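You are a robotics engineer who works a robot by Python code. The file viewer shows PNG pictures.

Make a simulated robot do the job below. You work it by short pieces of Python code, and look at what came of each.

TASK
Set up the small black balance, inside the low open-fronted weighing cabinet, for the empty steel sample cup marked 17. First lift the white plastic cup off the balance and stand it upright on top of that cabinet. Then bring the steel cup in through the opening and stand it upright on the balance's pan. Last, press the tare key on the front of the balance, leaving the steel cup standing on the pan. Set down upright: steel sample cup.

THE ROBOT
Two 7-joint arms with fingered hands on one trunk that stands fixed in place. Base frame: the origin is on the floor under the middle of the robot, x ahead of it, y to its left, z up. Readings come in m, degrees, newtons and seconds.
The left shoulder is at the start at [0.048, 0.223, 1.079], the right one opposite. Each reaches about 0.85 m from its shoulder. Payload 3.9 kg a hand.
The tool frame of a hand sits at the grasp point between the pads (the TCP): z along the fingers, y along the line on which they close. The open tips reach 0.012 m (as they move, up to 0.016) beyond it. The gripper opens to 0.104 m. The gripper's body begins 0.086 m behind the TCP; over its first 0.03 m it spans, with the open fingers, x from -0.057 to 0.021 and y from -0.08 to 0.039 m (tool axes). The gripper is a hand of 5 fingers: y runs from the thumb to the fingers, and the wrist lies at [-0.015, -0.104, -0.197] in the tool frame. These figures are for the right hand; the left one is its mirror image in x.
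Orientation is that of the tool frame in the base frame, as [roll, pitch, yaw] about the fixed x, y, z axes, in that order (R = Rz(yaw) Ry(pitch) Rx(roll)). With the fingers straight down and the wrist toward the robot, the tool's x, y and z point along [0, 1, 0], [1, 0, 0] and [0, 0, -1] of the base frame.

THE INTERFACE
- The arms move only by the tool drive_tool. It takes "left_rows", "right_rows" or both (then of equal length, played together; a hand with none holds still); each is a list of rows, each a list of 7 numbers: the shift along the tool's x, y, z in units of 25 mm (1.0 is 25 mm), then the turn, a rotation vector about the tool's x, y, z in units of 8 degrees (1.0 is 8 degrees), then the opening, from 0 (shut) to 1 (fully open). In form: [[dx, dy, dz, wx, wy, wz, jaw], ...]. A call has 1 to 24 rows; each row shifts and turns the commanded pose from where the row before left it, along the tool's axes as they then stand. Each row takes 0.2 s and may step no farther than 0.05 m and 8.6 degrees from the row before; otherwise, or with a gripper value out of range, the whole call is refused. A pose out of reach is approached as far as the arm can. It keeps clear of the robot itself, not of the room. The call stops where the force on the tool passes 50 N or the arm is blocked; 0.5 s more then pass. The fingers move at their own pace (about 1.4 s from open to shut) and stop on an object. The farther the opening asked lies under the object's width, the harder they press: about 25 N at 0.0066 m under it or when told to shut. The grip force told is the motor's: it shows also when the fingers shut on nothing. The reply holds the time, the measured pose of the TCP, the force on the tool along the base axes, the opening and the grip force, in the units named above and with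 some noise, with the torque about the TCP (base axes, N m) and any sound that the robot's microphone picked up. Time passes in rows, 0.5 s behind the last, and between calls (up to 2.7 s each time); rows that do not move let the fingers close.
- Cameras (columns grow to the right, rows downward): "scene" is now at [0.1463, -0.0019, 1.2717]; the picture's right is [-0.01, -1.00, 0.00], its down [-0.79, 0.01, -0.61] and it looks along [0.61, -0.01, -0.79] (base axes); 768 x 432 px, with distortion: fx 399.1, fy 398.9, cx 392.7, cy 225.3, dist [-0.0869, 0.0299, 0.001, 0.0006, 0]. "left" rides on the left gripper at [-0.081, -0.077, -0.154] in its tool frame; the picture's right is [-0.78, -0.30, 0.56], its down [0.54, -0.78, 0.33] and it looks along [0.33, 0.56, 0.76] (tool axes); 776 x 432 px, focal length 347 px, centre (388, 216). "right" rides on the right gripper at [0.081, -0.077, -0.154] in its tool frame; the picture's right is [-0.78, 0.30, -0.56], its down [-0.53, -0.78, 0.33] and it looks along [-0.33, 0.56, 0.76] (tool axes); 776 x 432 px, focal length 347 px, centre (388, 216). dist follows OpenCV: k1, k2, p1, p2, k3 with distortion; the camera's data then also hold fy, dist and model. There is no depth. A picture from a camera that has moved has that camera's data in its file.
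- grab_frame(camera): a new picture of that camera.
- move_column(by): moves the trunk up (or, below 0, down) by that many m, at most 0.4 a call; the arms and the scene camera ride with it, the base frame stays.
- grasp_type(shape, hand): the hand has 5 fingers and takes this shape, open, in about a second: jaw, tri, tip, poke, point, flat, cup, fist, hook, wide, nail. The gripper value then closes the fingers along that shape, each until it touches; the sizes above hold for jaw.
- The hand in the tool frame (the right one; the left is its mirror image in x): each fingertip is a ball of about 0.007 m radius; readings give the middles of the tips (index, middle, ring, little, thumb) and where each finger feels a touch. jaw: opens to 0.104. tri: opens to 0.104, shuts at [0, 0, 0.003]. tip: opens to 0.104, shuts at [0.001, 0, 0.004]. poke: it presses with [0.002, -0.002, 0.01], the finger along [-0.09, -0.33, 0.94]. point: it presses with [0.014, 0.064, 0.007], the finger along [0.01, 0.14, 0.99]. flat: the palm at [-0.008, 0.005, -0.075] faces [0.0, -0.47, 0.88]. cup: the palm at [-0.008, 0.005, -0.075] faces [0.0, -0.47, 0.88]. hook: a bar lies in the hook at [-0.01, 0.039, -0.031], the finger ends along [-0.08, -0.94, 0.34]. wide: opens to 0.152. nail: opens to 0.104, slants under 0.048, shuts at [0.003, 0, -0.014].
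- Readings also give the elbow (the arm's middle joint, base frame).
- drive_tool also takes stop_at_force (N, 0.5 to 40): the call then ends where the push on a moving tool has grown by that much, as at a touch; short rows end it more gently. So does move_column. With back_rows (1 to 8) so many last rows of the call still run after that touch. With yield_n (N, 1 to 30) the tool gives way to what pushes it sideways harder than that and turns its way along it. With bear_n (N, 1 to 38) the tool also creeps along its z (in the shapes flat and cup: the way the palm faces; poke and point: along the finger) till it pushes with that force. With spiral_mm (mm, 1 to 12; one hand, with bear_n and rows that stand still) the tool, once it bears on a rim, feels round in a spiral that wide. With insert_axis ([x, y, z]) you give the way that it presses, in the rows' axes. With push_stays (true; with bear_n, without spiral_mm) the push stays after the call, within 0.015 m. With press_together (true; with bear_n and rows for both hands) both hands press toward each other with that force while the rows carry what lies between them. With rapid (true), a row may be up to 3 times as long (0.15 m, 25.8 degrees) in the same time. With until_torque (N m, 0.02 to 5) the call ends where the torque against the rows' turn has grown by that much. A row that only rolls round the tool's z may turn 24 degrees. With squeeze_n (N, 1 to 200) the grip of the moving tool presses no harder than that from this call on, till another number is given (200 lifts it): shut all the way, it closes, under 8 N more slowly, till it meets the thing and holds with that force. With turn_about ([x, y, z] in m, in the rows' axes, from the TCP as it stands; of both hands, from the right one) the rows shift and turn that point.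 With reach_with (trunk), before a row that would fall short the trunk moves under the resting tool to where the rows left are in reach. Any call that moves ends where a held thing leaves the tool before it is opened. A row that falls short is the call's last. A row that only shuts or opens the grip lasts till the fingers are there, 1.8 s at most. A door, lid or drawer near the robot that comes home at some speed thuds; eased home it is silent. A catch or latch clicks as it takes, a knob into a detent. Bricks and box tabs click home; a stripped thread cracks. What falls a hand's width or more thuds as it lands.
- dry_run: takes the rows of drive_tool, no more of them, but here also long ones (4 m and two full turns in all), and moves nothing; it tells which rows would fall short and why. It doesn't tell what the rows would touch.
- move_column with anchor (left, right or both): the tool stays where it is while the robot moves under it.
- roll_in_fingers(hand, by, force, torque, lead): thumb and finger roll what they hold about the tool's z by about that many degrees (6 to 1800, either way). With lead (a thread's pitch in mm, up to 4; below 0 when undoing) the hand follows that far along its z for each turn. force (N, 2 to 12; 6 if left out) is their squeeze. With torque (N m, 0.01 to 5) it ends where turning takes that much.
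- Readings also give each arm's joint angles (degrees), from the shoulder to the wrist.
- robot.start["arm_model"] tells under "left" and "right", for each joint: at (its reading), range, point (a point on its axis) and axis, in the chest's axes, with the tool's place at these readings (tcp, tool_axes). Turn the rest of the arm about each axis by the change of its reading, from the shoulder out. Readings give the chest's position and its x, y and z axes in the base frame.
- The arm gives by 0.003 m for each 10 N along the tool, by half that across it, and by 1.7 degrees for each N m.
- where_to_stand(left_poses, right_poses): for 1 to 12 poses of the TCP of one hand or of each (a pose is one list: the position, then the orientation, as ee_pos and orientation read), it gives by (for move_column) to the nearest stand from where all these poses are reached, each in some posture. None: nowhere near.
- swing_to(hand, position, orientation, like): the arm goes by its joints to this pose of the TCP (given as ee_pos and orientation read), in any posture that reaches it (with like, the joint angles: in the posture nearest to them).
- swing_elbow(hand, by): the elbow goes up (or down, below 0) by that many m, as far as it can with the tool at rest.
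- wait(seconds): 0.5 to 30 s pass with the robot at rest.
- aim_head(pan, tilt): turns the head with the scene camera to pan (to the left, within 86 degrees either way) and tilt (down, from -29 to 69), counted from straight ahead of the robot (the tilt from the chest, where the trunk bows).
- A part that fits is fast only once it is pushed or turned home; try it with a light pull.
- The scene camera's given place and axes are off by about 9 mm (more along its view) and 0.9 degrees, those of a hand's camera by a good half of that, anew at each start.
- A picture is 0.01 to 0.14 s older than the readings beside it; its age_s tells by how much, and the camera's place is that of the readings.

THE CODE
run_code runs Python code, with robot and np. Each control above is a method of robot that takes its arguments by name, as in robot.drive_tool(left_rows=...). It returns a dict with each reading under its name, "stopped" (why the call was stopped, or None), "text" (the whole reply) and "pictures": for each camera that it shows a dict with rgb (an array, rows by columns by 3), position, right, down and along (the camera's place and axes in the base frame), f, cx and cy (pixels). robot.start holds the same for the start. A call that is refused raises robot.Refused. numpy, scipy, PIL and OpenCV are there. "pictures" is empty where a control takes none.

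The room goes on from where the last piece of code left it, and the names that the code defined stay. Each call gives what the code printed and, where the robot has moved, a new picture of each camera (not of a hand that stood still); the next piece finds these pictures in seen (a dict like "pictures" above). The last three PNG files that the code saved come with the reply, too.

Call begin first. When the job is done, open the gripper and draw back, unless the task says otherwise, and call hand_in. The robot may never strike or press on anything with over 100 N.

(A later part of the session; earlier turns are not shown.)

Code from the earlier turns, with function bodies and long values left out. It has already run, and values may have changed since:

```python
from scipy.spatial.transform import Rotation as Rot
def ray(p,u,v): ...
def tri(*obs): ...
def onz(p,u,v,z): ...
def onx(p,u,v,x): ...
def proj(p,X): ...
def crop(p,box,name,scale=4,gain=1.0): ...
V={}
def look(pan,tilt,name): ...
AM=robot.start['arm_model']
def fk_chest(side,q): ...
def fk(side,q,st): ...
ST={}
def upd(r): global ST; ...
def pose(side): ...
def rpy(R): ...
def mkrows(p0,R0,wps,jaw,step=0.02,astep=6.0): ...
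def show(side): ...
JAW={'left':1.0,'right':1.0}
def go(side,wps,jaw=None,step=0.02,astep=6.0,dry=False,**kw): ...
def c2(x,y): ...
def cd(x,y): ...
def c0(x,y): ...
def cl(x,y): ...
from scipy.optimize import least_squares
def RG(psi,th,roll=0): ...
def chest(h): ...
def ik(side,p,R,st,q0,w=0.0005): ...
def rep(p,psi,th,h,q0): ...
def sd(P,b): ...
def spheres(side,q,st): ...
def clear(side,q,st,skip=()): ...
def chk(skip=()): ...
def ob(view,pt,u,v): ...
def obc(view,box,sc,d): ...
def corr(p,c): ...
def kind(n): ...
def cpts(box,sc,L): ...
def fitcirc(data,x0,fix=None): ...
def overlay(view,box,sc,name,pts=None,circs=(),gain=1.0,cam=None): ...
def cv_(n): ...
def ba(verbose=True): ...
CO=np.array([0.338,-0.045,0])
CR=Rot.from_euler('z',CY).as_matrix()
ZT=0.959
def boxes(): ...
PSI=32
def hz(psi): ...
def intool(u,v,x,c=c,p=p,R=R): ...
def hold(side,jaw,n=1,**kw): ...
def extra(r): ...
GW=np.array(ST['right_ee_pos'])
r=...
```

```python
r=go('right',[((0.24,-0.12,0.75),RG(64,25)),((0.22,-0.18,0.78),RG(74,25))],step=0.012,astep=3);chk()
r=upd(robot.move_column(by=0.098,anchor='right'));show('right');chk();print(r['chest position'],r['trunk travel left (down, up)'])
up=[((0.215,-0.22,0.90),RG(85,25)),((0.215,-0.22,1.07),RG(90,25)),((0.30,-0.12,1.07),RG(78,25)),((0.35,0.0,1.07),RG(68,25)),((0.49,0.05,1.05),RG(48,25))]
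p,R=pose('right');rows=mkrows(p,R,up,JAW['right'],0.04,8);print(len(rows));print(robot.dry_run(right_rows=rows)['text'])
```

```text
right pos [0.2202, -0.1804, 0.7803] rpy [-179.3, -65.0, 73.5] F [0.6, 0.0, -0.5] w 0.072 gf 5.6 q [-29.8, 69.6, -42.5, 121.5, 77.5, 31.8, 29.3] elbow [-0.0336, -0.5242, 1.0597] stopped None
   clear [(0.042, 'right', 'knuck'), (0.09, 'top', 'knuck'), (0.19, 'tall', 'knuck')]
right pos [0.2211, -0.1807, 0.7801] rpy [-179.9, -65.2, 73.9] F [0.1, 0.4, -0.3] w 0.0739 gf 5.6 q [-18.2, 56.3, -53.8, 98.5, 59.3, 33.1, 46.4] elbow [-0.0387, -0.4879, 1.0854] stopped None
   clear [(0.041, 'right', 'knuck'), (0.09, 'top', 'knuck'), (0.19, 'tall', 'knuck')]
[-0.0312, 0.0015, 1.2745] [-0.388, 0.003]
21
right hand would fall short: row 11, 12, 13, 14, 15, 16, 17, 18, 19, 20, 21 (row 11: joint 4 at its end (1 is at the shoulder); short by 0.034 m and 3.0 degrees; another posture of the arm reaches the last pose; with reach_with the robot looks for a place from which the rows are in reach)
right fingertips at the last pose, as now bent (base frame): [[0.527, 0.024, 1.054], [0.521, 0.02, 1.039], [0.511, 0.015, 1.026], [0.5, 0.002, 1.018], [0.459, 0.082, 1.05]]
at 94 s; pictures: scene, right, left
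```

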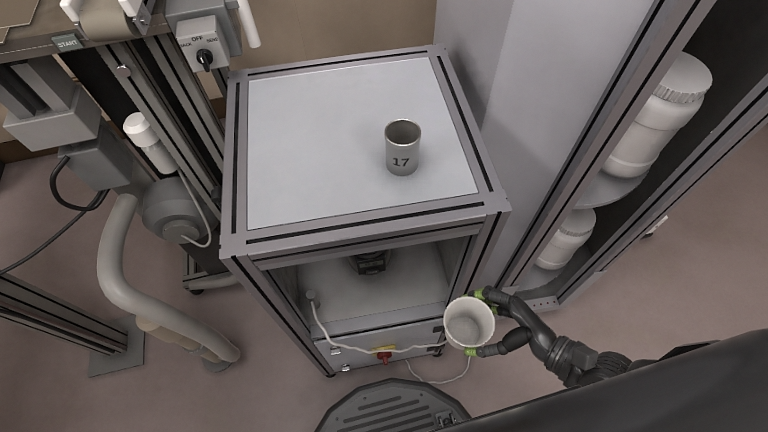

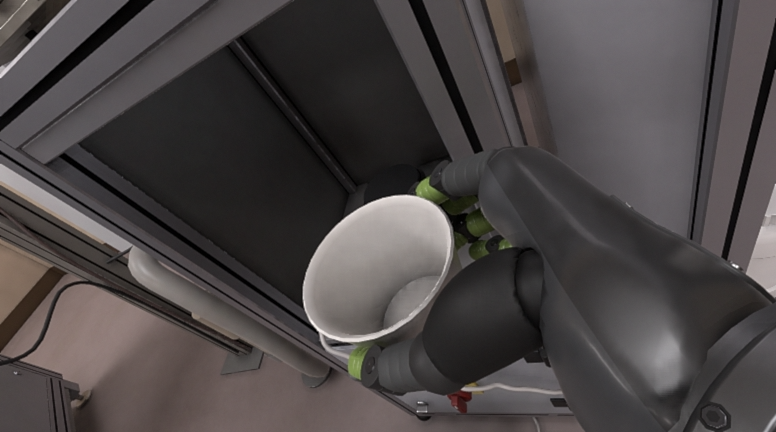

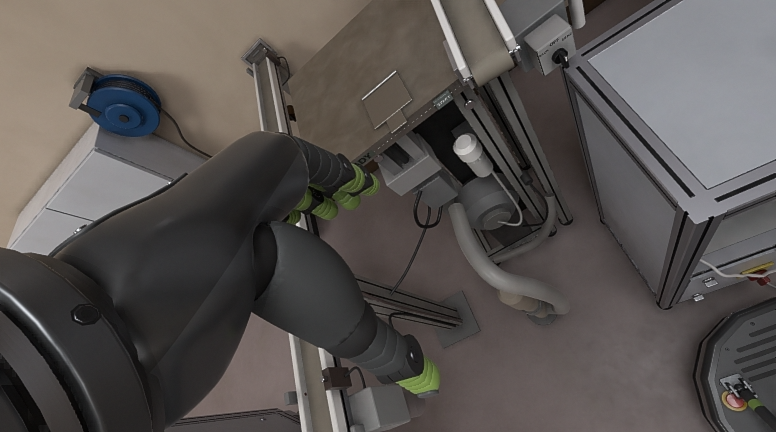

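```python
r=upd(robot.swing_elbow(hand='right',by=-0.06));show('right');chk()
up=[((0.215,-0.24,0.90),RG(85,25)),((0.215,-0.27,1.06),RG(90,25)),((0.34,-0.2,1.10),RG(85,25)),((0.41,-0.1,1.105),RG(76,25)),((0.48,0.05,1.09),RG(55,25)),((0.48,0.05,1.01),RG(55,25))]
p,R=pose('right');rows=mkrows(p,R,up,JAW['right'],0.045,8);print(len(rows));print(robot.dry_run(right_rows=rows)['text'])
q=np.array(ST['right_joint angles'])
for P,R_ in up:
    q,e,a=ik('right',np.array(P),R_,ST,q);print(P,q.round(0),round(e,3),clear('right',q,ST)[:2])
```

```text
right pos [0.221, -0.1802, 0.7804] rpy [-179.7, -65.0, 73.8] F [-0.3, 0.1, -0.1] w 0.0724 gf 6.0 q [-40.6, 20.5, 0.3, 98.7, -54.6, 30.5, 133.8] elbow [-0.1768, -0.3384, 1.0309] stopped None
   clear [(0.042, 'right', 'knuck'), (0.091, 'top', 'knuck'), (0.191, 'tall', 'knuck')]
20
right hand would fall short: row 16, 17, 18, 19, 20 (row 16: joint 2, 5 at its end (1 is at the shoulder); short by 0.023 m and 3.0 degrees; another posture of the arm reaches the last pose; with reach_with the robot looks for a place from which the rows are in reach)
right fingertips at the last pose, as now bent (base frame): [[0.52, 0.027, 1.015], [0.515, 0.022, 1.0], [0.505, 0.017, 0.987], [0.496, 0.002, 0.979], [0.445, 0.076, 1.01]]
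(0.215, -0.24, 0.9) [-52.  41.  13. 115. -51.  35. 150.] 0.0 [(0.04, 'right', 'tips'), (0.041, 'top', 'tips')]
(0.215, -0.27, 1.06) [-66.  45.  47. 131. -48.  46. 172.] 0.001 [(0.085, 'right', 'tips'), (0.085, 'top', 'tips')]
(0.34, -0.2, 1.1) [-66.  82.  41. 133. -29.   7. 172.] 0.001 [(0.091, 'tall', 'palm'), (0.1, 'right', 'little')]
(0.41, -0.1, 1.105) [-66. 118.  43. 135.  -5. -32. 172.] 0.003 [(0.108, 'top', 'cup'), (0.116, 'tall', 'fore')]
(0.48, 0.05, 1.09) [-66. 147.  53. 119.  26. -34. 172.] 0.046 [(0.057, 'tall', 'upper'), (0.111, 'top', 'little')]
(0.48, 0.05, 1.01) [-66. 147.  45. 117.  25. -26. 172.] 0.085 [(0.056, 'tall', 'upper'), (0.057, 'top', 'tips')]
at 96 s; pictures: scene
```

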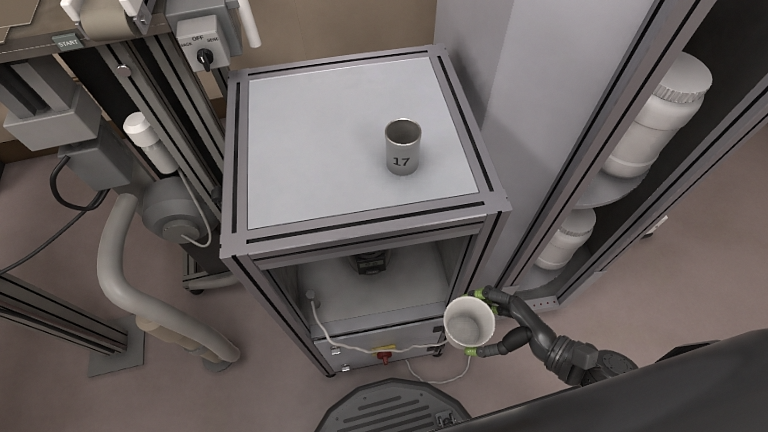

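```python
def family(P,R_,st,side='right',n=36):
    # all postures by elbow swivel
    lo,hi=np.array(AM[side]['range']).T
    _,_,pts,_=fk(side,ST[side+'_joint angles'],st);Sh=pts[1]
    p0,R0,pts0,_=fk(side,ST[side+'_joint angles'],st);W=np.array(P)+R_@(R0.T@(pts0[5]-p0))
    ax=(W-Sh)/np.linalg.norm(W-Sh);dn=np.array([0,0,-1.]);dn-=ax*(dn@ax);dn/=np.linalg.norm(dn);ot=np.cross(ax,dn)
    d=np.linalg.norm(W-Sh);l1,l2=0.328,0.303;a=(l1*l1-l2*l2+d*d)/(2*d);rr=np.sqrt(max(l1*l1-a*a,0))
    out=[];q=np.array([-10,20,0,110,90,-40,0.])
    for ph in range(-40,131,17):
        E=Sh+a*ax+rr*(np.cos(np.radians(ph))*dn+np.sin(np.radians(ph))*ot)
        def f(q):
            pp,RR,pt,_=fk(side,q,st);return np.r_[(pp-P)*10,Rot.from_matrix(R_.T@RR).as_rotvec(),(pt[3]-E)*1.0]
        q=least_squares(f,q,x_scale=57).x
        qq=q.copy()
        if qq[5]>0: qq[4]+=180;qq[5]*=-1;qq[6]+=180
        qq=(qq+180)%360-180
        out.append((ph,qq.round(0),E.round(2)))
    return out
for P,psi in [((0.22,-0.18,0.78),74),((0.215,-0.24,0.92),85),((0.215,-0.27,1.06),90),((0.34,-0.2,1.10),85),((0.41,-0.1,1.105),76),((0.48,0.05,1.01),55),((0.446,-0.12,1.01),60)]:
    print(P,psi)
    for ph,q,E in family(np.array(P),RG(psi,25),ST): print('   ',ph,q,E)
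```

```text
(0.22, -0.18, 0.78) 74
    -40 [-35.  -4.  23.  98.  94. -56. -33.] [-0.17 -0.21  1.  ]
    -23 [-29. -14.  36.  98.  84. -69. -34.] [-0.13 -0.15  0.99]
    -6 [-20. -23.  51.  98.  74. -82. -36.] [-0.09 -0.1   0.98]
    11 [ -8. -30.  68.  98.  63. -95. -41.] [-0.03 -0.07  0.98]
    28 [   6.  -33.   87.   98.   51. -106.  -48.] [ 0.04 -0.06  0.99]
    45 [  20.  -31.  106.   98.   37. -115.  -59.] [ 0.1  -0.07  1.  ]
    62 [  33.  -26.  124.   98.   20. -122.  -72.] [ 0.16 -0.09  1.01]
    79 [  43.  -18.  139.   98.    1. -124.  -87.] [ 0.21 -0.13  1.03]
    96 [  50.   -7.  153.   98.  -18. -122. -103.] [ 0.24 -0.19  1.05]
    113 [  55.    4.  164.   98.  -35. -116. -117.] [ 0.26 -0.25  1.07]
    130 [  57.   16.  176.   98.  -50. -107. -127.] [ 0.26 -0.31  1.09]
(0.215, -0.24, 0.92) 85
    -40 [-34.   4.  38. 119.  92. -78.  -8.] [-0.16 -0.25  0.99]
    -23 [-24.  -7.  48. 119.  84. -93.  -9.] [-0.12 -0.2   0.97]
    -6 [ -13.  -15.   60.  119.   76. -108.  -11.] [-0.05 -0.15  0.96]
    11 [   1.  -21.   73.  119.   66. -122.  -17.] [ 0.02 -0.12  0.96]
    28 [  16.  -23.   89.  119.   52. -135.  -27.] [ 0.09 -0.11  0.98]
    45 [  31.  -21.  104.  119.   30. -145.  -45.] [ 0.16 -0.12  1.  ]
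    62 [  45.  -16.  118.  119.   -0. -149.  -72.] [ 0.22 -0.15  1.04]
    79 [  57.   -8.  130.  119.  -31. -145.  -98.] [ 0.27 -0.19  1.08]
    96 [  67.    2.  140.  119.  -52. -135. -116.] [ 0.3  -0.24  1.13]
    113 [  75.   13.  149.  119.  -66. -122. -126.] [ 0.31 -0.3   1.18]
    130 [  82.   26.  156.  119.  -76. -107. -131.] [ 0.29 -0.37  1.21]
(0.215, -0.27, 1.06) 90
    -40 [-31.  18.  51. 132. 104. -85.  16.] [-0.14 -0.34  1.  ]
    -23 [ -18.    9.   56.  132.   98. -101.   19.] [-0.08 -0.29  0.97]
    -6 [  -5.    2.   63.  132.   93. -117.   21.] [-0.01 -0.25  0.95]
    11 [   9.   -4.   72.  132.   88. -133.   21.] [ 0.06 -0.22  0.95]
    28 [  23.   -8.   81.  132.   80. -149.   18.] [ 0.14 -0.2   0.97]
    45 [  38.   -9.   92.  132.   62. -164.    5.] [ 0.21 -0.19  1.02]
    62 [  53.   -7.  102.  132.  -17. -171.  -69.] [ 0.27 -0.2   1.07]
    79 [  67.   -3.  111.  132.  -69. -160. -117.] [ 0.31 -0.22  1.14]
    96 [  81.    4.  119.  132.  -82. -144. -125.] [ 0.33 -0.26  1.21]
    113 [  94.   12.  126.  132.  -89. -128. -127.] [ 0.32 -0.3   1.28]
    130 [ 106.   21.  130.  132.  -95. -112. -126.] [ 0.3  -0.35  1.34]
(0.34, -0.2, 1.1) 85
    -40 [-13.  35.  23. 134.  82. -63.  43.] [-0.04 -0.41  1.01]
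    -23 [ -6.  21.  27. 134.  78. -79.  40.] [-0.01 -0.35  0.97]
    -6 [  2.   8.  33. 134.  73. -94.  36.] [ 0.03 -0.28  0.95]
    11 [  11.   -4.   41.  134.   66. -109.   30.] [ 0.08 -0.21  0.96]
    28 [  22.  -15.   51.  134.   57. -124.   22.] [ 0.14 -0.15  0.98]
    45 [  35.  -23.   63.  134.   43. -136.    8.] [ 0.19 -0.11  1.03]
    62 [  51.  -28.   78.  134.   21. -145.  -13.] [ 0.24 -0.08  1.09]
    79 [  68.  -29.   94.  134.   -8. -146.  -42.] [ 0.28 -0.08  1.16]
    96 [  85.  -26.  110.  134.  -34. -140.  -67.] [ 0.31 -0.09  1.24]
    113 [  99.  -19.  123.  134.  -51. -129.  -84.] [ 0.32 -0.13  1.31]
    130 [ 111.  -10.  134.  134.  -63. -116.  -94.] [ 0.31 -0.18  1.38]
(0.41, -0.1, 1.105) 76
    -40 [  8.  36. -12. 135.  42. -55.  79.] [ 0.06 -0.41  1.01]
    -23 [  5.  21.  -3. 135.  43. -66.  65.] [ 0.06 -0.34  0.97]
    -6 [  6.   6.   5. 135.  42. -77.  53.] [ 0.06 -0.26  0.95]
    11 [  8.  -9.  13. 135.  39. -88.  40.] [ 0.07 -0.17  0.96]
    28 [ 12. -23.  22. 135.  33. -97.  27.] [ 0.09 -0.1   0.98]
    45 [  21.  -37.   34.  135.   25. -105.   13.] [ 0.12 -0.03  1.03]
    62 [  34.  -48.   51.  135.   15. -111.   -3.] [0.15 0.01 1.09]
    79 [  56.  -55.   76.  135.    3. -113.  -20.] [0.18 0.04 1.16]
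    96 [  82.  -55.  105.  135.   -9. -112.  -38.] [0.21 0.04 1.24]
    113 [ 104.  -48.  130.  135.  -20. -108.  -55.] [0.23 0.01 1.32]
    130 [ 117.  -36.  147.  135.  -29. -102.  -70.] [ 0.25 -0.04  1.38]
(0.48, 0.05, 1.01) 55
    -40 [ 29.  18. -60. 112. -21. -64. 131.] [ 0.17 -0.31  1.  ]
    -23 [ 17.  10. -47. 112. -22. -59. 116.] [ 0.12 -0.27  0.97]
    -6 [  8.   0. -36. 112. -21. -53. 100.] [ 0.07 -0.21  0.95]
    11 [  1. -11. -26. 112. -19. -48.  82.] [ 0.03 -0.15  0.96]
    28 [ -4. -24. -17. 112. -14. -44.  62.] [ 0.01 -0.08  0.98]
    45 [ -7. -37.  -9. 112.  -7. -41.  41.] [-0.01 -0.02  1.01]
    62 [ -9. -51.   0. 112.   1. -40.  19.] [-0.01  0.03  1.07]
    79 [ -6. -64.  13. 112.   9. -42.  -3.] [0.01 0.07 1.13]
    96 [ 13. -76.  41. 112.  15. -45. -24.] [0.04 0.09 1.19]
    113 [ 80. -79. 117. 112.  20. -49. -43.] [0.08 0.1  1.25]
    130 [113. -69. 160. 112.  22. -55. -60.] [0.13 0.08 1.3 ]
(0.446, -0.12, 1.01) 60
    -40 [ -0.  33. -21. 126.   9. -42.  98.] [ 0.02 -0.39  1.  ]
    -23 [ -5.  19. -10. 126.  18. -46.  76.] [ 0.   -0.33  0.96]
    -6 [ -6.   5.  -1. 126.  24. -52.  57.] [-0.01 -0.25  0.95]
    11 [ -6. -10.   7. 126.  28. -59.  40.] [-0.   -0.17  0.95]
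    28 [ -2. -24.  17. 126.  28. -66.  24.] [ 0.01 -0.09  0.97]
    45 [  4. -37.  29. 126.  27. -73.   9.] [ 0.04 -0.03  1.01]
    62 [ 17. -49.  47. 126.  23. -80.  -5.] [0.08 0.02 1.06]
    79 [ 37. -56.  72. 126.  19. -86. -20.] [0.13 0.04 1.12]
    96 [ 64. -57. 103. 126.  13. -90. -35.] [0.18 0.04 1.18]
    113 [ 86. -50. 130. 126.   6. -92. -50.] [0.23 0.02 1.25]
    130 [100. -39. 148. 126.  -2. -93. -66.] [ 0.27 -0.02  1.3 ]
at 96 s; pictures: none, as the robot has not moved
```

```python
def swivel(P,R_,st,phs,side='right'):
    _,_,pts,_=fk(side,ST[side+'_joint angles'],st);Sh=pts[1]
    p0,R0,pts0,_=fk(side,ST[side+'_joint angles'],ST);W=np.array(P)+R_@(R0.T@(pts0[5]-p0))
    ax=(W-Sh)/np.linalg.norm(W-Sh);dn=np.array([0,0,-1.]);dn-=ax*(dn@ax);dn/=np.linalg.norm(dn);ot=-np.cross(ax,dn)
    d=np.linalg.norm(W-Sh);l1,l2=0.328,0.303;a=(l1*l1-l2*l2+d*d)/(2*d);rr=np.sqrt(max(l1*l1-a*a,0))
    out=[];q=np.array([-30,10,20,110,90,-40,0.])
    for ph in phs:
        E=Sh+a*ax+rr*(np.cos(np.radians(ph))*dn+np.sin(np.radians(ph))*ot)
        def f(q):
            pp,RR,pt,_=fk(side,q,st);return np.r_[(pp-P)*10,Rot.from_matrix(R_.T@RR).as_rotvec(),(pt[3]-E)*1.0]
        q=least_squares(f,q,x_scale=57).x
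        qq=q.copy()
        if qq[5]>0: qq[4]+=180;qq[5]*=-1;qq[6]+=180
        qq=(qq+180)%360-180
        out.append((ph,qq,E))
    return out
for P,psi in [((0.22,-0.18,0.78),74),((0.22,-0.18,0.84),74),((0.22,-0.18,0.88),74),((0.215,-0.24,0.92),85),((0.22,-0.18,0.78),60)]:
    print(P,psi)
    for ph,q,E in swivel(np.array(P),RG(psi,25),ST,range(50,131,10)): print('   ',ph,q.round(0),E.round(2),'w',(q[5]*np.array([np.cos(np.radians(q[4])),np.sin(np.radians(q[4]))])).round(0))
```

```text
(0.22, -0.18, 0.78) 74
    50 [-38.   3.  16.  98. 101. -48. -35.] [-0.18 -0.24  1.  ] w [  9. -47.]
    60 [-40.  10.  10.  98. 109. -40. -37.] [-0.18 -0.28  1.01] w [ 13. -38.]
    70 [-40.  18.   3.  98. 120. -33. -43.] [-0.18 -0.32  1.02] w [ 17. -29.]
    80 [-40.  25.  -4.  98. 134. -27. -52.] [-0.17 -0.36  1.03] w [ 19. -19.]
    90 [-39.  32. -11.  98. 154. -22. -68.] [-0.16 -0.39  1.04] w [ 20. -10.]
    100 [ -37.   39.  -19.   98. -180.  -21.  -88.] [-0.13 -0.42  1.06] w [21.  0.]
    110 [ -33.   46.  -29.   98. -154.  -22. -109.] [-0.11 -0.45  1.07] w [20. 10.]
    120 [ -27.   52.  -40.   98. -134.  -27. -125.] [-0.08 -0.47  1.08] w [19. 19.]
    130 [ -17.   57.  -55.   98. -120.  -33. -134.] [-0.04 -0.48  1.09] w [17. 29.]
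(0.22, -0.18, 0.84) 74
    50 [-43.   3.  18. 112.  94. -48. -22.] [-0.2  -0.24  1.02] w [  4. -48.]
    60 [-45.  11.  12. 112. 101. -39. -24.] [-0.21 -0.29  1.03] w [  7. -39.]
    70 [-46.  19.   7. 112. 109. -31. -27.] [-0.2  -0.33  1.04] w [ 10. -29.]
    80 [-47.  27.   1. 112. 121. -23. -35.] [-0.19 -0.37  1.06] w [ 12. -20.]
    90 [-46.  35.  -5. 112. 142. -17. -52.] [-0.18 -0.4   1.07] w [ 13. -10.]
    100 [-45.  42. -12. 112. 177. -14. -83.] [-0.15 -0.44  1.09] w [14. -1.]
    110 [ -42.   50.  -21.  112. -146.  -16. -116.] [-0.12 -0.47  1.1 ] w [13.  9.]
    120 [ -36.   57.  -31.  112. -123.  -22. -134.] [-0.09 -0.49  1.11] w [12. 18.]
    130 [ -26.   63.  -46.  112. -110.  -30. -143.] [-0.05 -0.51  1.12] w [10. 28.]
(0.22, -0.18, 0.88) 74
    50 [-45.   3.  20. 121.  90. -48. -14.] [-0.21 -0.25  1.03] w [  0. -48.]
    60 [-48.  11.  15. 121.  95. -39. -15.] [-0.22 -0.29  1.04] w [  4. -39.]
    70 [-49.  19.   9. 121. 101. -31. -17.] [-0.21 -0.33  1.06] w [  6. -30.]
    80 [-51.  28.   4. 121. 111. -22. -22.] [-0.2  -0.37  1.07] w [  8. -21.]
    90 [-51.  36.  -1. 121. 129. -14. -37.] [-0.19 -0.41  1.09] w [  9. -11.]
    100 [-50.  44.  -7. 121. 172.  -9. -76.] [-0.16 -0.45  1.11] w [ 9. -1.]
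    110 [ -48.   53.  -14.  121. -138.  -12. -123.] [-0.13 -0.48  1.12] w [9. 8.]
    120 [ -43.   60.  -24.  121. -115.  -20. -142.] [-0.1  -0.5   1.14] w [ 8. 18.]
    130 [ -33.   68.  -38.  121. -104.  -28. -149.] [-0.05 -0.52  1.15] w [ 7. 27.]
(0.215, -0.24, 0.92) 85
    50 [-39.  10.  33. 119.  97. -69.  -9.] [-0.18 -0.29  1.01] w [  8. -68.]
    60 [-43.  18.  29. 119. 102. -60. -11.] [-0.19 -0.33  1.04] w [ 12. -59.]
    70 [-47.  25.  24. 119. 108. -51. -13.] [-0.2  -0.37  1.06] w [ 16. -49.]
    80 [-51.  33.  21. 119. 116. -43. -18.] [-0.19 -0.4   1.09] w [ 19. -39.]
    90 [-54.  40.  17. 119. 126. -35. -25.] [-0.18 -0.44  1.11] w [ 21. -29.]
    100 [-57.  48.  13. 119. 140. -29. -37.] [-0.16 -0.47  1.14] w [ 22. -19.]
    110 [-60.  57.  10. 119. 160. -24. -54.] [-0.14 -0.5   1.17] w [23. -8.]
    120 [ -62.   65.    6.  119. -175.  -23.  -76.] [-0.11 -0.52  1.19] w [23.  2.]
    130 [ -64.   73.    3.  119. -152.  -26.  -96.] [-0.07 -0.53  1.21] w [23. 12.]
(0.22, -0.18, 0.78) 60
    50 [-42.  -5.  17. 101. 105. -38. -40.] [-0.2  -0.2   1.02] w [ 10. -37.]
    60 [-44.   2.  10. 101. 115. -31. -44.] [-0.21 -0.24  1.02] w [ 13. -28.]
    70 [-45.  10.   4. 101. 129. -24. -54.] [-0.21 -0.28  1.03] w [ 15. -18.]
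    80 [-45.  17.  -3. 101. 151. -19. -71.] [-0.2  -0.32  1.04] w [16. -9.]
    90 [ -44.   24.  -10.  101. -178.  -17.  -97.] [-0.19 -0.35  1.04] w [17.  1.]
    100 [ -42.   32.  -18.  101. -148.  -19. -122.] [-0.17 -0.39  1.05] w [16. 10.]
    110 [ -38.   38.  -26.  101. -127.  -24. -138.] [-0.14 -0.42  1.06] w [15. 20.]
    120 [ -33.   45.  -37.  101. -113.  -31. -147.] [-0.11 -0.44  1.06] w [12. 29.]
    130 [ -26.   50.  -49.  101. -104.  -39. -151.] [-0.08 -0.46  1.07] w [ 9. 38.]
at 96 s; pictures: none, as the robot has not moved
```

```python
for P,psi,th in [((0.22,-0.18,0.88),70,25),((0.22,-0.18,0.88),70,35),((0.23,-0.16,0.90),62,25),((0.23,-0.16,0.90),62,29),((0.22,-0.18,0.92),68,25),((0.22,-0.2,0.93),68,25)]:
    o=swivel(np.array(P),RG(psi,th),ST,range(50,131,5))
    ws=np.array([q[5]*np.array([np.cos(np.radians(q[4])),np.sin(np.radians(q[4]))]) for ph,q,E in o]);i=np.abs(ws[:,1]).argmin()
    print(P,psi,th,'w',ws[i].round(1),o[i][0],o[i][1].round(0),o[i][2].round(2),clear('right',o[i][1],ST)[0])
```

```text
(0.22, -0.18, 0.88) 70 25 w [7.5 1.4] 100 [ -51.   42.   -7.  122. -170.   -8.  -95.] [-0.17 -0.44  1.1 ] (0.042, 'top', 'tips')
(0.22, -0.18, 0.88) 70 35 w [-6.4  1.7] 95 [-53.  43.  -6. 129. -15.  -7. 104.] [-0.17 -0.44  1.11] (0.043, 'right', 'tips')
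(0.23, -0.16, 0.9) 62 25 w [-1.3  2.1] 80 [-53.  31.  -7. 128. -58.  -3. 147.] [-0.2  -0.39  1.09] (0.034, 'top', 'tips')
(0.23, -0.16, 0.9) 62 29 w [-7.   1.4] 75 [-53.  30.  -6. 131. -11.  -7.  97.] [-0.21 -0.38  1.09] (0.034, 'top', 'tips')
(0.22, -0.18, 0.92) 68 25 w [2.4 2. ] 100 [ -57.   42.   -2.  130. -140.   -3. -124.] [-0.19 -0.44  1.12] (0.041, 'top', 'tips')
(0.22, -0.2, 0.93) 68 25 w [4.4 2. ] 105 [ -61.   45.    3.  131. -156.   -5. -104.] [-0.19 -0.45  1.14] (0.04, 'right', 'tips')
at 96 s; pictures: none, as the robot has not moved
```

```python
r=upd(robot.swing_elbow(hand='right',by=0.06));show('right');chk()
path=[((0.218,-0.17,0.90),RG(65,25.5))]
go('right',path,dry=True)
r=go('right',path,step=0.012,astep=3);chk();extra(r)
```

```text
right pos [0.2214, -0.1811, 0.7803] rpy [-180.0, -65.0, 73.9] F [-0.2, -0.5, -0.3] w 0.0725 gf 6.2 q [-20.5, 55.4, -50.5, 98.6, 56.9, 31.7, 47.7] elbow [-0.0491, -0.4847, 1.0853] stopped None
   clear [(0.041, 'right', 'knuck'), (0.091, 'top', 'knuck'), (0.189, 'tall', 'knuck')]
every row is in reach
right fingertips at the last pose, as now bent (base frame): [[0.259, -0.183, 0.904], [0.256, -0.189, 0.889], [0.247, -0.197, 0.876], [0.241, -0.213, 0.868], [0.178, -0.149, 0.899]]
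right pos [0.217, -0.1699, 0.9015] rpy [-179.5, -64.7, 64.7] F [-0.2, 0.3, -1.0] w 0.0725 gf 5.9 q [-44.4, 60.5, -28.8, 128.1, 92.0, 29.9, 9.9] elbow [-0.096, -0.5041, 1.1386] stopped None
   clear [(0.047, 'top', 'tips'), (0.05, 'right', 'tips'), (0.205, 'tall', 'knuck')]
['right_fingertips: [[0.0061, 0.0446, 0.0037], [-0.0105, 0.0444, 0.0036], [-0.0271, 0.0389, 0.0003], [-0.0423, 0.0401, -0.0118], [0.0, -0.044, 0.0031]]', 'right_touch: [[0.0048, 0.0401, -0.0004], [-0.0103, 0.0385, 0.0039], -, -, [0.0014, -0.0384, 0.004]]']
at 102 s; pictures: scene, right
```

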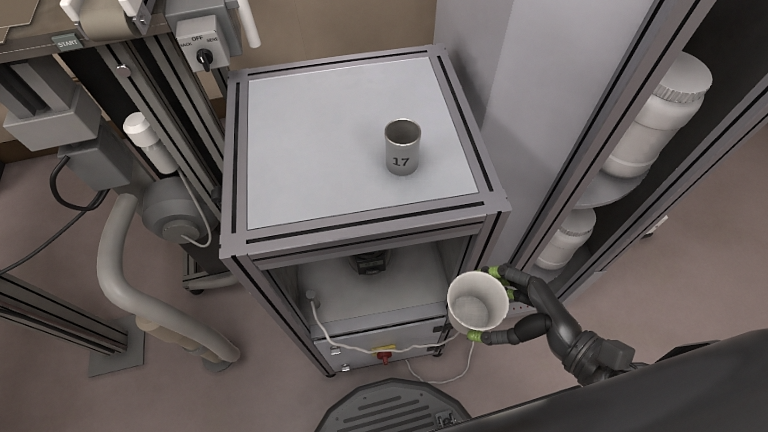

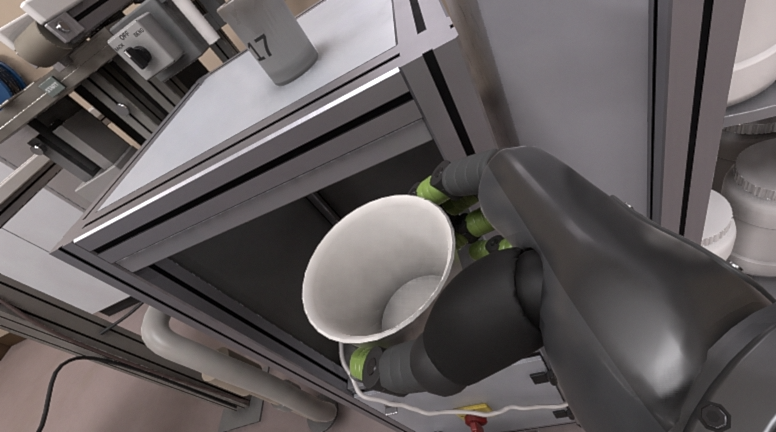

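```python
r=upd(robot.swing_elbow(hand='right',by=-0.08));show('right');chk()
up=[((0.215,-0.24,0.96),RG(85,25)),((0.215,-0.27,1.06),RG(90,25)),((0.34,-0.2,1.10),RG(85,25)),((0.41,-0.1,1.105),RG(76,25)),((0.48,0.05,1.09),RG(55,25)),((0.48,0.05,1.01),RG(55,25))]
p,R=pose('right');rows=mkrows(p,R,up,JAW['right'],0.045,8);print(len(rows));print(robot.dry_run(right_rows=rows)['text'])
```

```text
right pos [0.2159, -0.1698, 0.9007] rpy [-179.5, -64.7, 64.3] F [-0.1, -0.5, -0.4] w 0.0725 gf 6.6 q [-55.5, 34.6, -4.7, 128.1, 33.2, 2.4, 57.3] elbow [-0.2024, -0.4047, 1.1034] stopped None
   clear [(0.046, 'top', 'tips'), (0.049, 'right', 'tips'), (0.205, 'tall', 'knuck')]
19
right hand would fall short: row 15, 16, 17, 18, 19 (row 15: joint 2, 5 at its end (1 is at the shoulder); short by 0.025 m and 3.0 degrees; another posture of the arm reaches the last pose; with reach_with the robot looks for a place from which the rows are in reach)
right fingertips at the last pose, as now bent (base frame): [[0.519, 0.032, 1.013], [0.515, 0.026, 0.998], [0.505, 0.02, 0.985], [0.496, 0.005, 0.977], [0.445, 0.079, 1.008]]
at 103 s; pictures: scene
```

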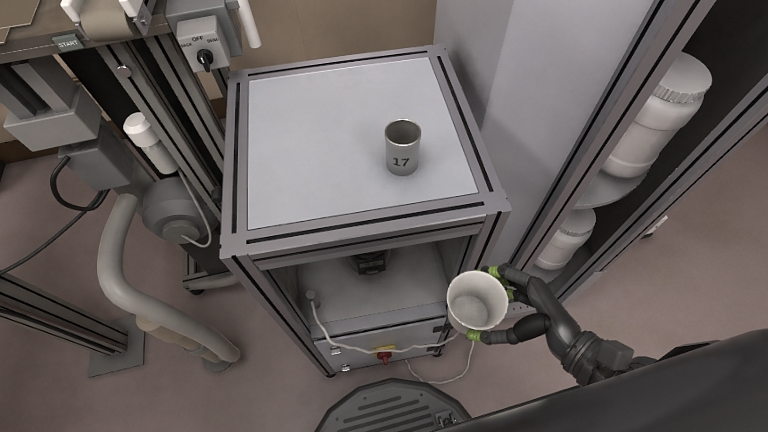

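```python
r=go('right',[((0.216,-0.175,0.90),RG(68,32))],step=0.01,astep=1.5);chk()
if ST['right_joint angles'][5]<0:
    r=go('right',[((0.215,-0.21,0.91),RG(82,32))],step=0.01,astep=2);chk()
```

```text
right pos [0.2171, -0.1751, 0.9005] rpy [-179.8, -58.0, 68.2] F [0.3, 1.0, -0.6] w 0.0725 gf 6.2 q [-55.6, 36.2, -1.9, 131.3, 27.7, -6.1, 60.2] elbow [-0.1964, -0.4182, 1.1099] stopped None
   clear [(0.044, 'top', 'tips'), (0.047, 'right', 'tips'), (0.197, 'tall', 'knuck')]
right pos [0.2153, -0.2097, 0.9095] rpy [179.4, -58.0, 82.2] F [0.6, -0.7, -0.9] w 0.0725 gf 6.1 q [-59.2, 63.7, -0.4, 126.6, 35.0, 8.8, 67.3] elbow [-0.105, -0.5158, 1.1841] stopped None
   clear [(0.04, 'right', 'knuck'), (0.04, 'top', 'knuck'), (0.167, 'tall', 'knuck')]
at 107 s; pictures: scene, right
```

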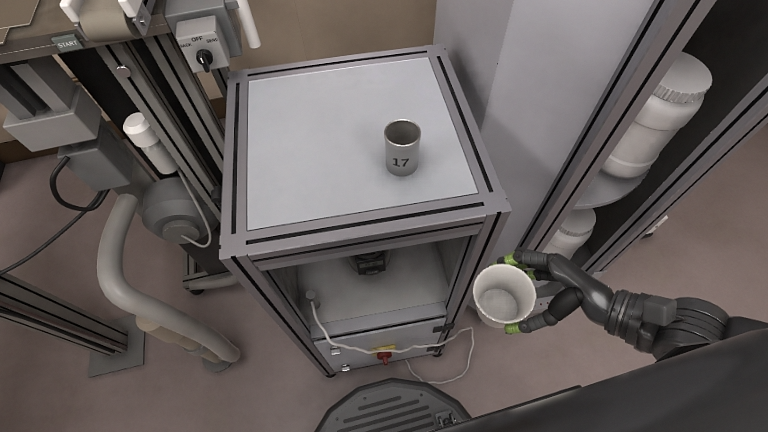

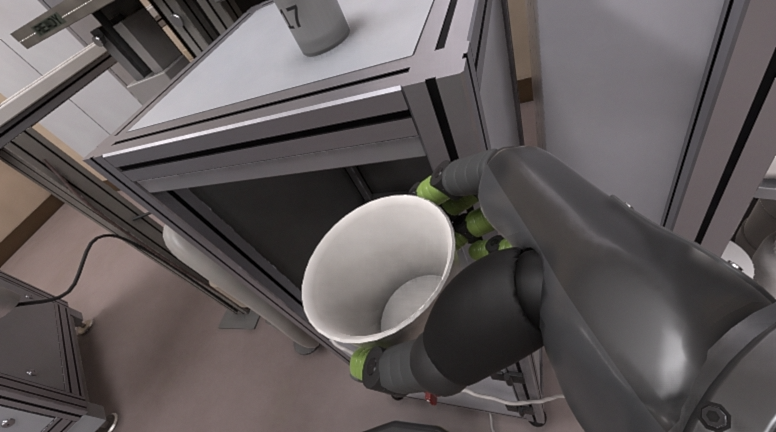

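```python
r=go('right',[((0.216,-0.19,0.895),RG(72,38))],step=0.01,astep=1.5);chk()
if ST['right_joint angles'][5]<-4:
    r=upd(robot.swing_elbow(hand='right',by=-0.09));show('right');chk()
```

```text
right pos [0.2141, -0.1896, 0.8952] rpy [180.0, -51.8, 72.2] F [-0.1, -0.5, -0.2] w 0.0725 gf 6.0 q [-56.4, 41.0, 0.8, 132.7, 27.6, -10.7, 60.1] elbow [-0.1833, -0.4403, 1.1215] stopped None
   clear [(0.046, 'right', 'tips'), (0.046, 'top', 'tips'), (0.186, 'tall', 'knuck')]
right pos [0.2151, -0.1904, 0.8949] rpy [180.0, -51.8, 72.2] F [-0.3, -0.4, 0.2] w 0.0724 gf 6.1 q [-46.9, -3.0, 23.1, 132.7, 68.4, -52.5, -3.1] elbow [-0.2152, -0.2148, 1.0339] stopped None
   clear [(0.045, 'top', 'tips'), (0.046, 'right', 'tips'), (0.186, 'tall', 'knuck')]
at 111 s; pictures: scene, right
```

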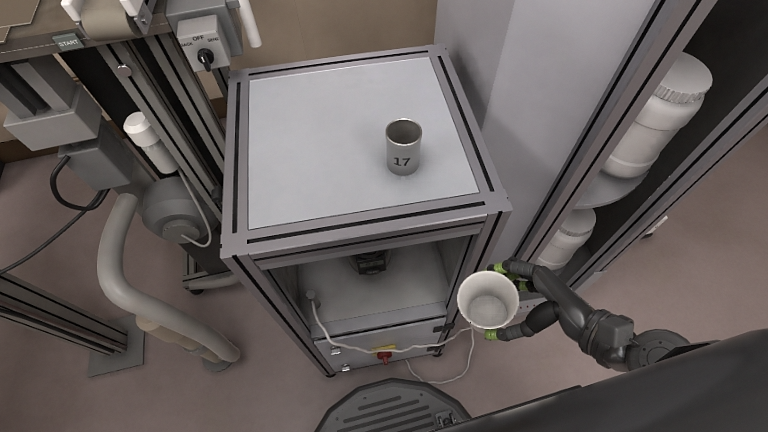

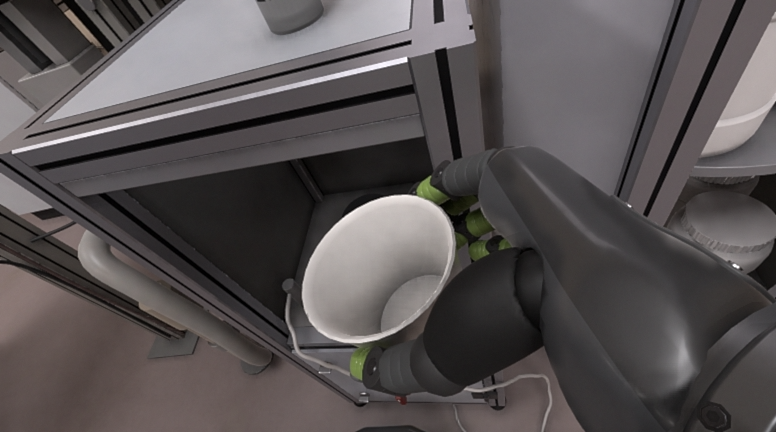

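```python
r=go('right',[((0.215,-0.24,0.94),RG(85,25))],step=0.012,astep=3);chk()
up=[((0.215,-0.27,1.06),RG(90,25)),((0.34,-0.2,1.10),RG(85,25)),((0.41,-0.1,1.105),RG(76,25)),((0.48,0.05,1.09),RG(55,25)),((0.48,0.05,1.01),RG(55,25))]
p,R=pose('right');rows=mkrows(p,R,up,JAW['right'],0.045,8);print(len(rows));print(robot.dry_run(right_rows=rows)['text'])
```

```text
right pos [0.2153, -0.2394, 0.9397] rpy [-179.7, -65.2, 84.7] F [0.1, -0.6, -1.1] w 0.0724 gf 6.0 q [-43.6, 16.6, 30.8, 122.4, 100.8, -61.4, -6.9] elbow [-0.1929, -0.3253, 1.0347] stopped None
   clear [(0.04, 'right', 'tips'), (0.04, 'top', 'tips'), (0.146, 'tall', 'knuck')]
16
every row is in reach
right fingertips at the last pose, as now bent (base frame): [[0.52, 0.029, 1.013], [0.516, 0.023, 0.998], [0.506, 0.018, 0.985], [0.497, 0.003, 0.977], [0.446, 0.077, 1.008]]
at 113 s; pictures: scene, right
```

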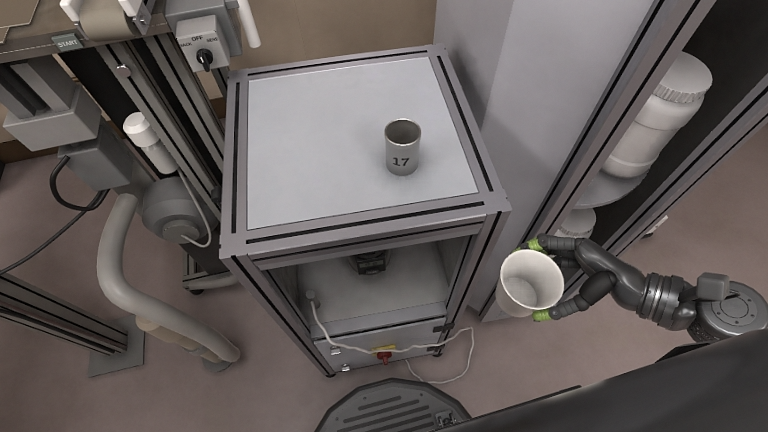

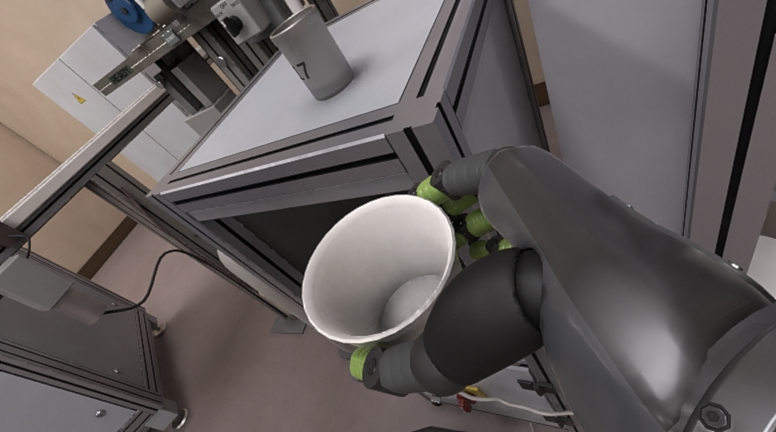

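```python
def steps(path,lim=52,drop=0.05,step=0.014,astep=3):
    for wp in path:
        r=go('right',[wp],step=step,astep=astep);chk()
        if r['stopped']: return r
        if np.linalg.norm(np.array(ST['right_ee_pos'])-wp[0])>0.008: print('SHORT');return r
        if lim and ST['right_joint angles'][1]>lim:
            upd(robot.swing_elbow(hand='right',by=-drop));print('  elbow',ST['right_joint angles'],ST['right_elbow'])
    return r
r=steps([((0.215,-0.27,1.07),RG(90,25)),((0.28,-0.235,1.10),RG(88,25)),((0.34,-0.2,1.11),RG(85,25))]);extra(r)
```

```text
right pos [0.2139, -0.2713, 1.0701] rpy [-179.6, -65.0, 89.5] F [-0.1, -0.3, 0.1] w 0.0724 gf 6.3 q [-45.3, 29.8, 49.2, 133.4, 112.8, -67.6, 12.2] elbow [-0.1761, -0.3978, 1.0717] stopped None
   clear [(0.094, 'right', 'tips'), (0.094, 'top', 'tips'), (0.126, 'tall', 'knuck')]
right pos [0.2805, -0.2349, 1.0999] rpy [-179.9, -64.9, 88.3] F [0.4, -0.1, -0.9] w 0.0724 gf 5.7 q [-34.7, 41.6, 38.0, 136.2, 102.2, -56.0, 29.7] elbow [-0.1124, -0.449, 1.069] stopped None
   clear [(0.098, 'tall', 'palm'), (0.104, 'right', 'little'), (0.104, 'top', 'little')]
right pos [0.3418, -0.1986, 1.1109] rpy [179.6, -64.8, 85.2] F [0.1, -0.2, -0.4] w 0.0724 gf 5.5 q [-20.3, 50.6, 20.4, 135.5, 85.9, -45.9, 48.2] elbow [-0.0416, -0.4806, 1.0796] stopped None
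   clear [(0.093, 'tall', 'palm'), (0.113, 'right', 'little'), (0.113, 'top', 'cup')]
['right_fingertips: [[0.0061, 0.0446, 0.0037], [-0.0105, 0.0444, 0.0036], [-0.0271, 0.0389, 0.0003], [-0.0421, 0.0406, -0.0118], [0.0, -0.044, 0.0031]]', 'right_touch: [[0.0062, 0.0399, 0.0], [-0.0102, 0.0387, 0.0048], -, -, [0.0019, -0.0381, 0.0028]]']
at 118 s; pictures: scene, right
```

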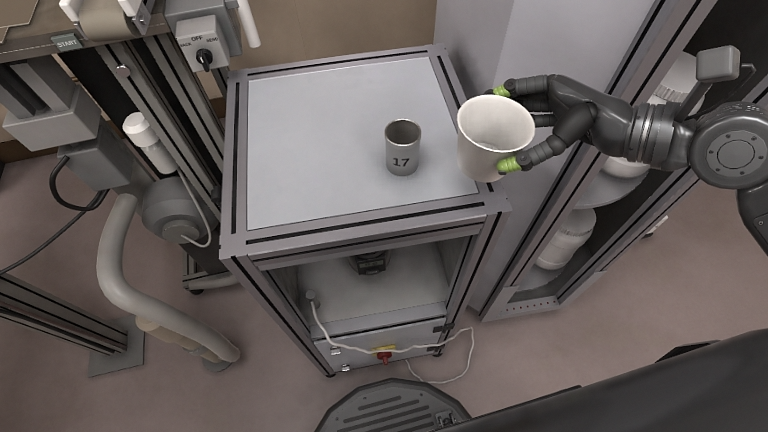

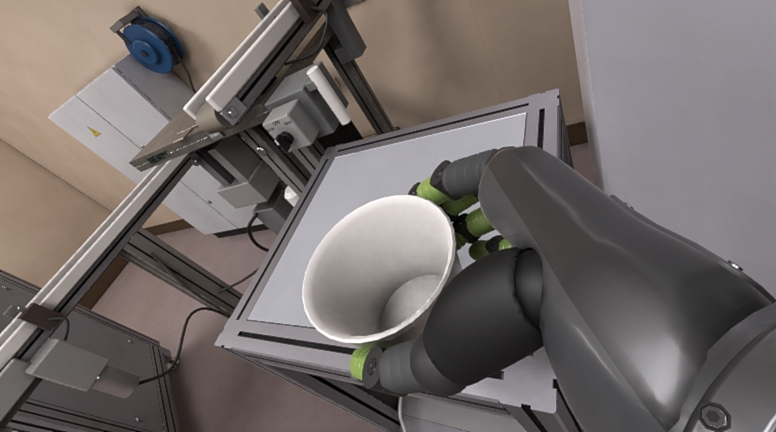

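```python
SC=np.array([0.4457,-0.1199,ZT])
_b=boxes
def boxes():
    b=_b();c=(SC-CO)@CR;b['steel']=([c[0]-0.026,c[1]-0.026,ZT],[c[0]+0.026,c[1]+0.026,1.031]);return b
PL=np.array([0.47,0.056,ZT+0.049])
path=[((0.40,-0.1,1.11),RG(74,25)),((0.44,0.0,1.11),RG(55,25)),(PL+[0,0,0.07],RG(38,25))]
p,R=pose('right');rows=mkrows(p,R,path+[(PL,None),(PL-0.07*hz(38)+[0,0,0.01],None)],JAW['right'],0.03,8);print(len(rows));d=robot.dry_run(right_rows=rows);print(d['text'])
if 'every row' in d['text']:
    r=steps(path,lim=60);extra(r)
```

```text
17
every row is in reach
right fingertips at the last pose, as now bent (base frame): [[0.446, -0.019, 1.022], [0.44, -0.023, 1.007], [0.429, -0.025, 0.994], [0.416, -0.037, 0.985], [0.389, 0.049, 1.018]]
right pos [0.4006, -0.1032, 1.1087] rpy [179.9, -65.2, 74.1] F [-0.3, -1.1, -0.1] w 0.0744 gf 6.1 q [4.7, 33.6, -9.3, 139.1, 38.8, -58.2, 80.1] elbow [0.053, -0.4042, 1.0022] stopped None
   clear [(0.039, 'steel', 'little'), (0.111, 'top', 'little'), (0.124, 'right', 'knuck')]
right pos [0.4399, 0.0021, 1.1102] rpy [-179.4, -64.9, 54.0] F [-0.4, 0.3, -0.7] w 0.0714 gf 5.7 q [17.2, 9.6, -38.0, 133.3, -12.0, -77.5, 101.5] elbow [0.1196, -0.2669, 0.9698] stopped None
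   clear [(0.045, 'steel', 'knuck'), (0.112, 'top', 'little'), (0.131, 'right', 'fore')]
right pos [0.4695, 0.0539, 1.0805] rpy [179.7, -64.8, 38.7] F [-0.8, -0.2, -0.6] w 0.0742 gf 5.9 q [21.9, -1.7, -51.9, 115.8, -38.0, -84.6, 119.2] elbow [0.1403, -0.1953, 0.9735] stopped None
   clear [(0.061, 'steel', 'knuck'), (0.082, 'top', 'cup'), (0.096, 'left', 'cup')]
['right_fingertips: [[0.0062, 0.0437, 0.004], [-0.0105, 0.0444, 0.0036], [-0.0271, 0.0389, 0.0003], [-0.0418, 0.0409, -0.0122], [0.0002, -0.0438, 0.0026]]', 'right_touch: [[0.006, 0.0398, -0.0003], [-0.0096, 0.038, 0.004], -, -, [0.0012, -0.0378, 0.0023]]']
at 126 s; pictures: scene, right
```

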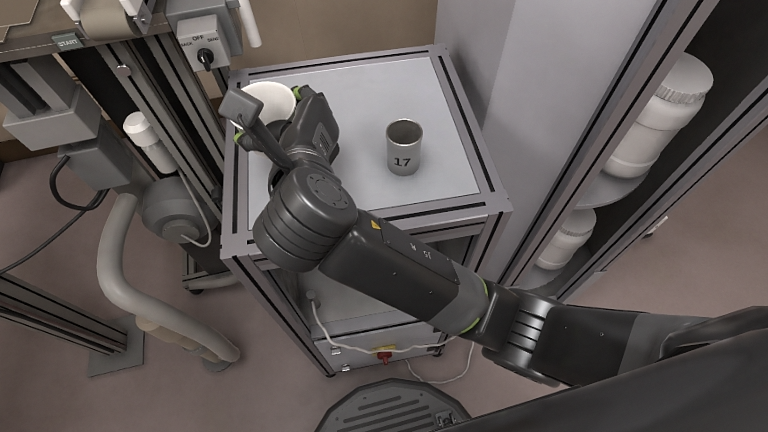

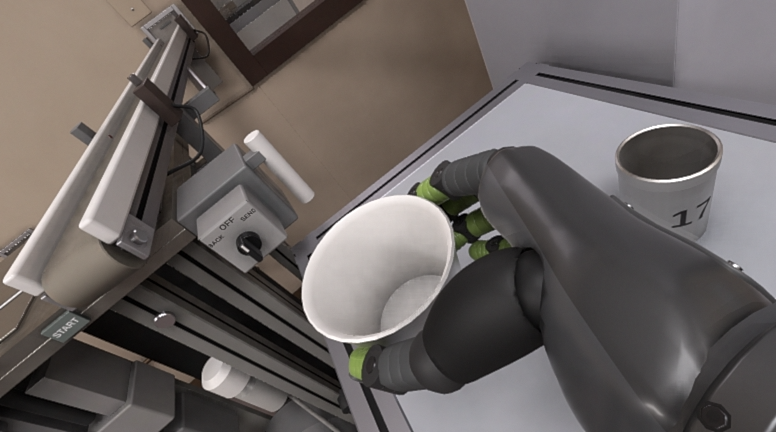

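```python
V['R14']=seen['right']
r=go('right',[(PL+[0,0,0.012],RG(38,25))],step=0.01);chk()
r=go('right',[(PL+[0,0,-0.006],RG(38,25))],step=0.0015,stop_at_force=2);chk();extra(r)
r=upd(robot.wait(seconds=0.6));print(ST.get('right_mean force'),ST['right_contact_force'],ST['right_ee_pos'])
```

```text
right pos [0.4693, 0.0585, 1.0191] rpy [-179.6, -65.3, 37.5] F [-0.9, -0.4, 0.1] w 0.073 gf 5.9 q [17.6, 1.6, -54.6, 109.6, -42.2, -77.1, 128.8] elbow [0.1214, -0.2163, 0.9662] stopped None
   clear [(0.021, 'top', 'little'), (0.044, 'left', 'cup'), (0.05, 'steel', 'knuck')]
right pos [0.4688, 0.0575, 1.0085] rpy [179.7, -64.9, 38.2] F [0.1, 0.2, 0.5] w 0.0723 gf 6.1 q [16.9, 2.0, -54.6, 108.4, -42.9, -75.8, 129.8] elbow [0.1162, -0.2187, 0.9627] stopped stopped in row 10 (right hand): the force on the tool changed by as much as was asked; the commanded pose now lies on the row's line, as far along as the tool got
   clear [(0.011, 'top', 'cup'), (0.037, 'left', 'cup'), (0.048, 'steel', 'knuck')]
['right_fingertips: [[0.0062, 0.0437, 0.004], [-0.0105, 0.0444, 0.0036], [-0.0271, 0.0389, 0.0003], [-0.0418, 0.0409, -0.0122], [0.0002, -0.0438, 0.0026]]', 'right_touch: [[0.0069, 0.0398, -0.0018], [-0.0097, 0.0383, 0.0036], -, -, [0.0002, -0.0374, 0.0024]]']
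[0.05, 0.16, 0.1] [-0.2, -1.1, 0.5] [0.4687, 0.0575, 1.0086]
at 131 s; pictures: scene, right
```

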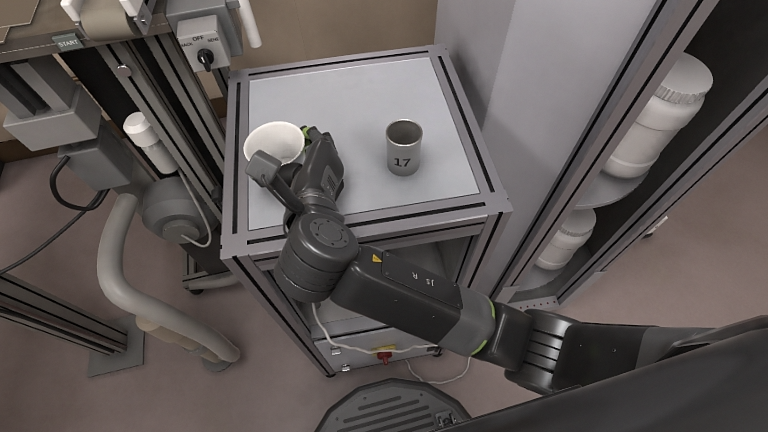

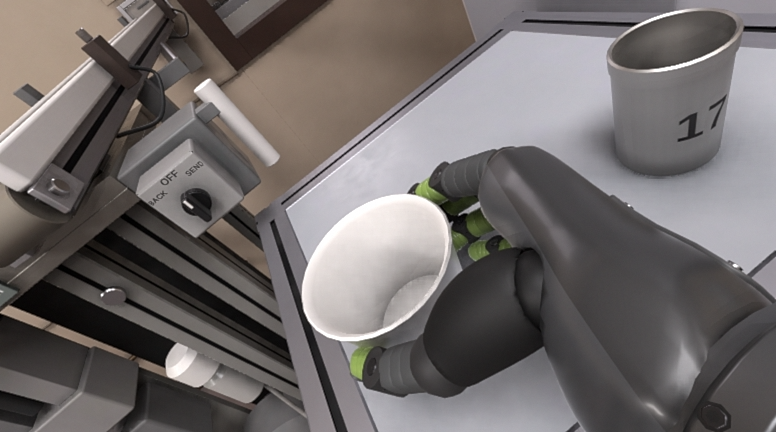

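```python
V['R15']=seen['right']
rows=[[0,0,0,0,0,0,j] for j in (0.72,0.76,0.8,0.86,0.93,1,1)]
r=upd(robot.drive_tool(right_rows=rows));JAW['right']=1.0;show('right');extra(r)
```

```text
right pos [0.4688, 0.0575, 1.0086] rpy [179.7, -65.0, 38.2] F [-0.4, -0.3, 0.4] w 0.0968 gf 0.1 q [16.9, 2.0, -54.6, 108.4, -42.9, -75.7, 129.8] elbow [0.1162, -0.2187, 0.9627] stopped None
['right_fingertips: [[0.0056, 0.0593, 0.0023], [-0.0112, 0.0587, 0.0046], [-0.0281, 0.0606, 0.0002], [-0.0422, 0.0542, -0.0179], [-0.0002, -0.0595, 0.0022]]']
at 138 s; pictures: scene, right
```

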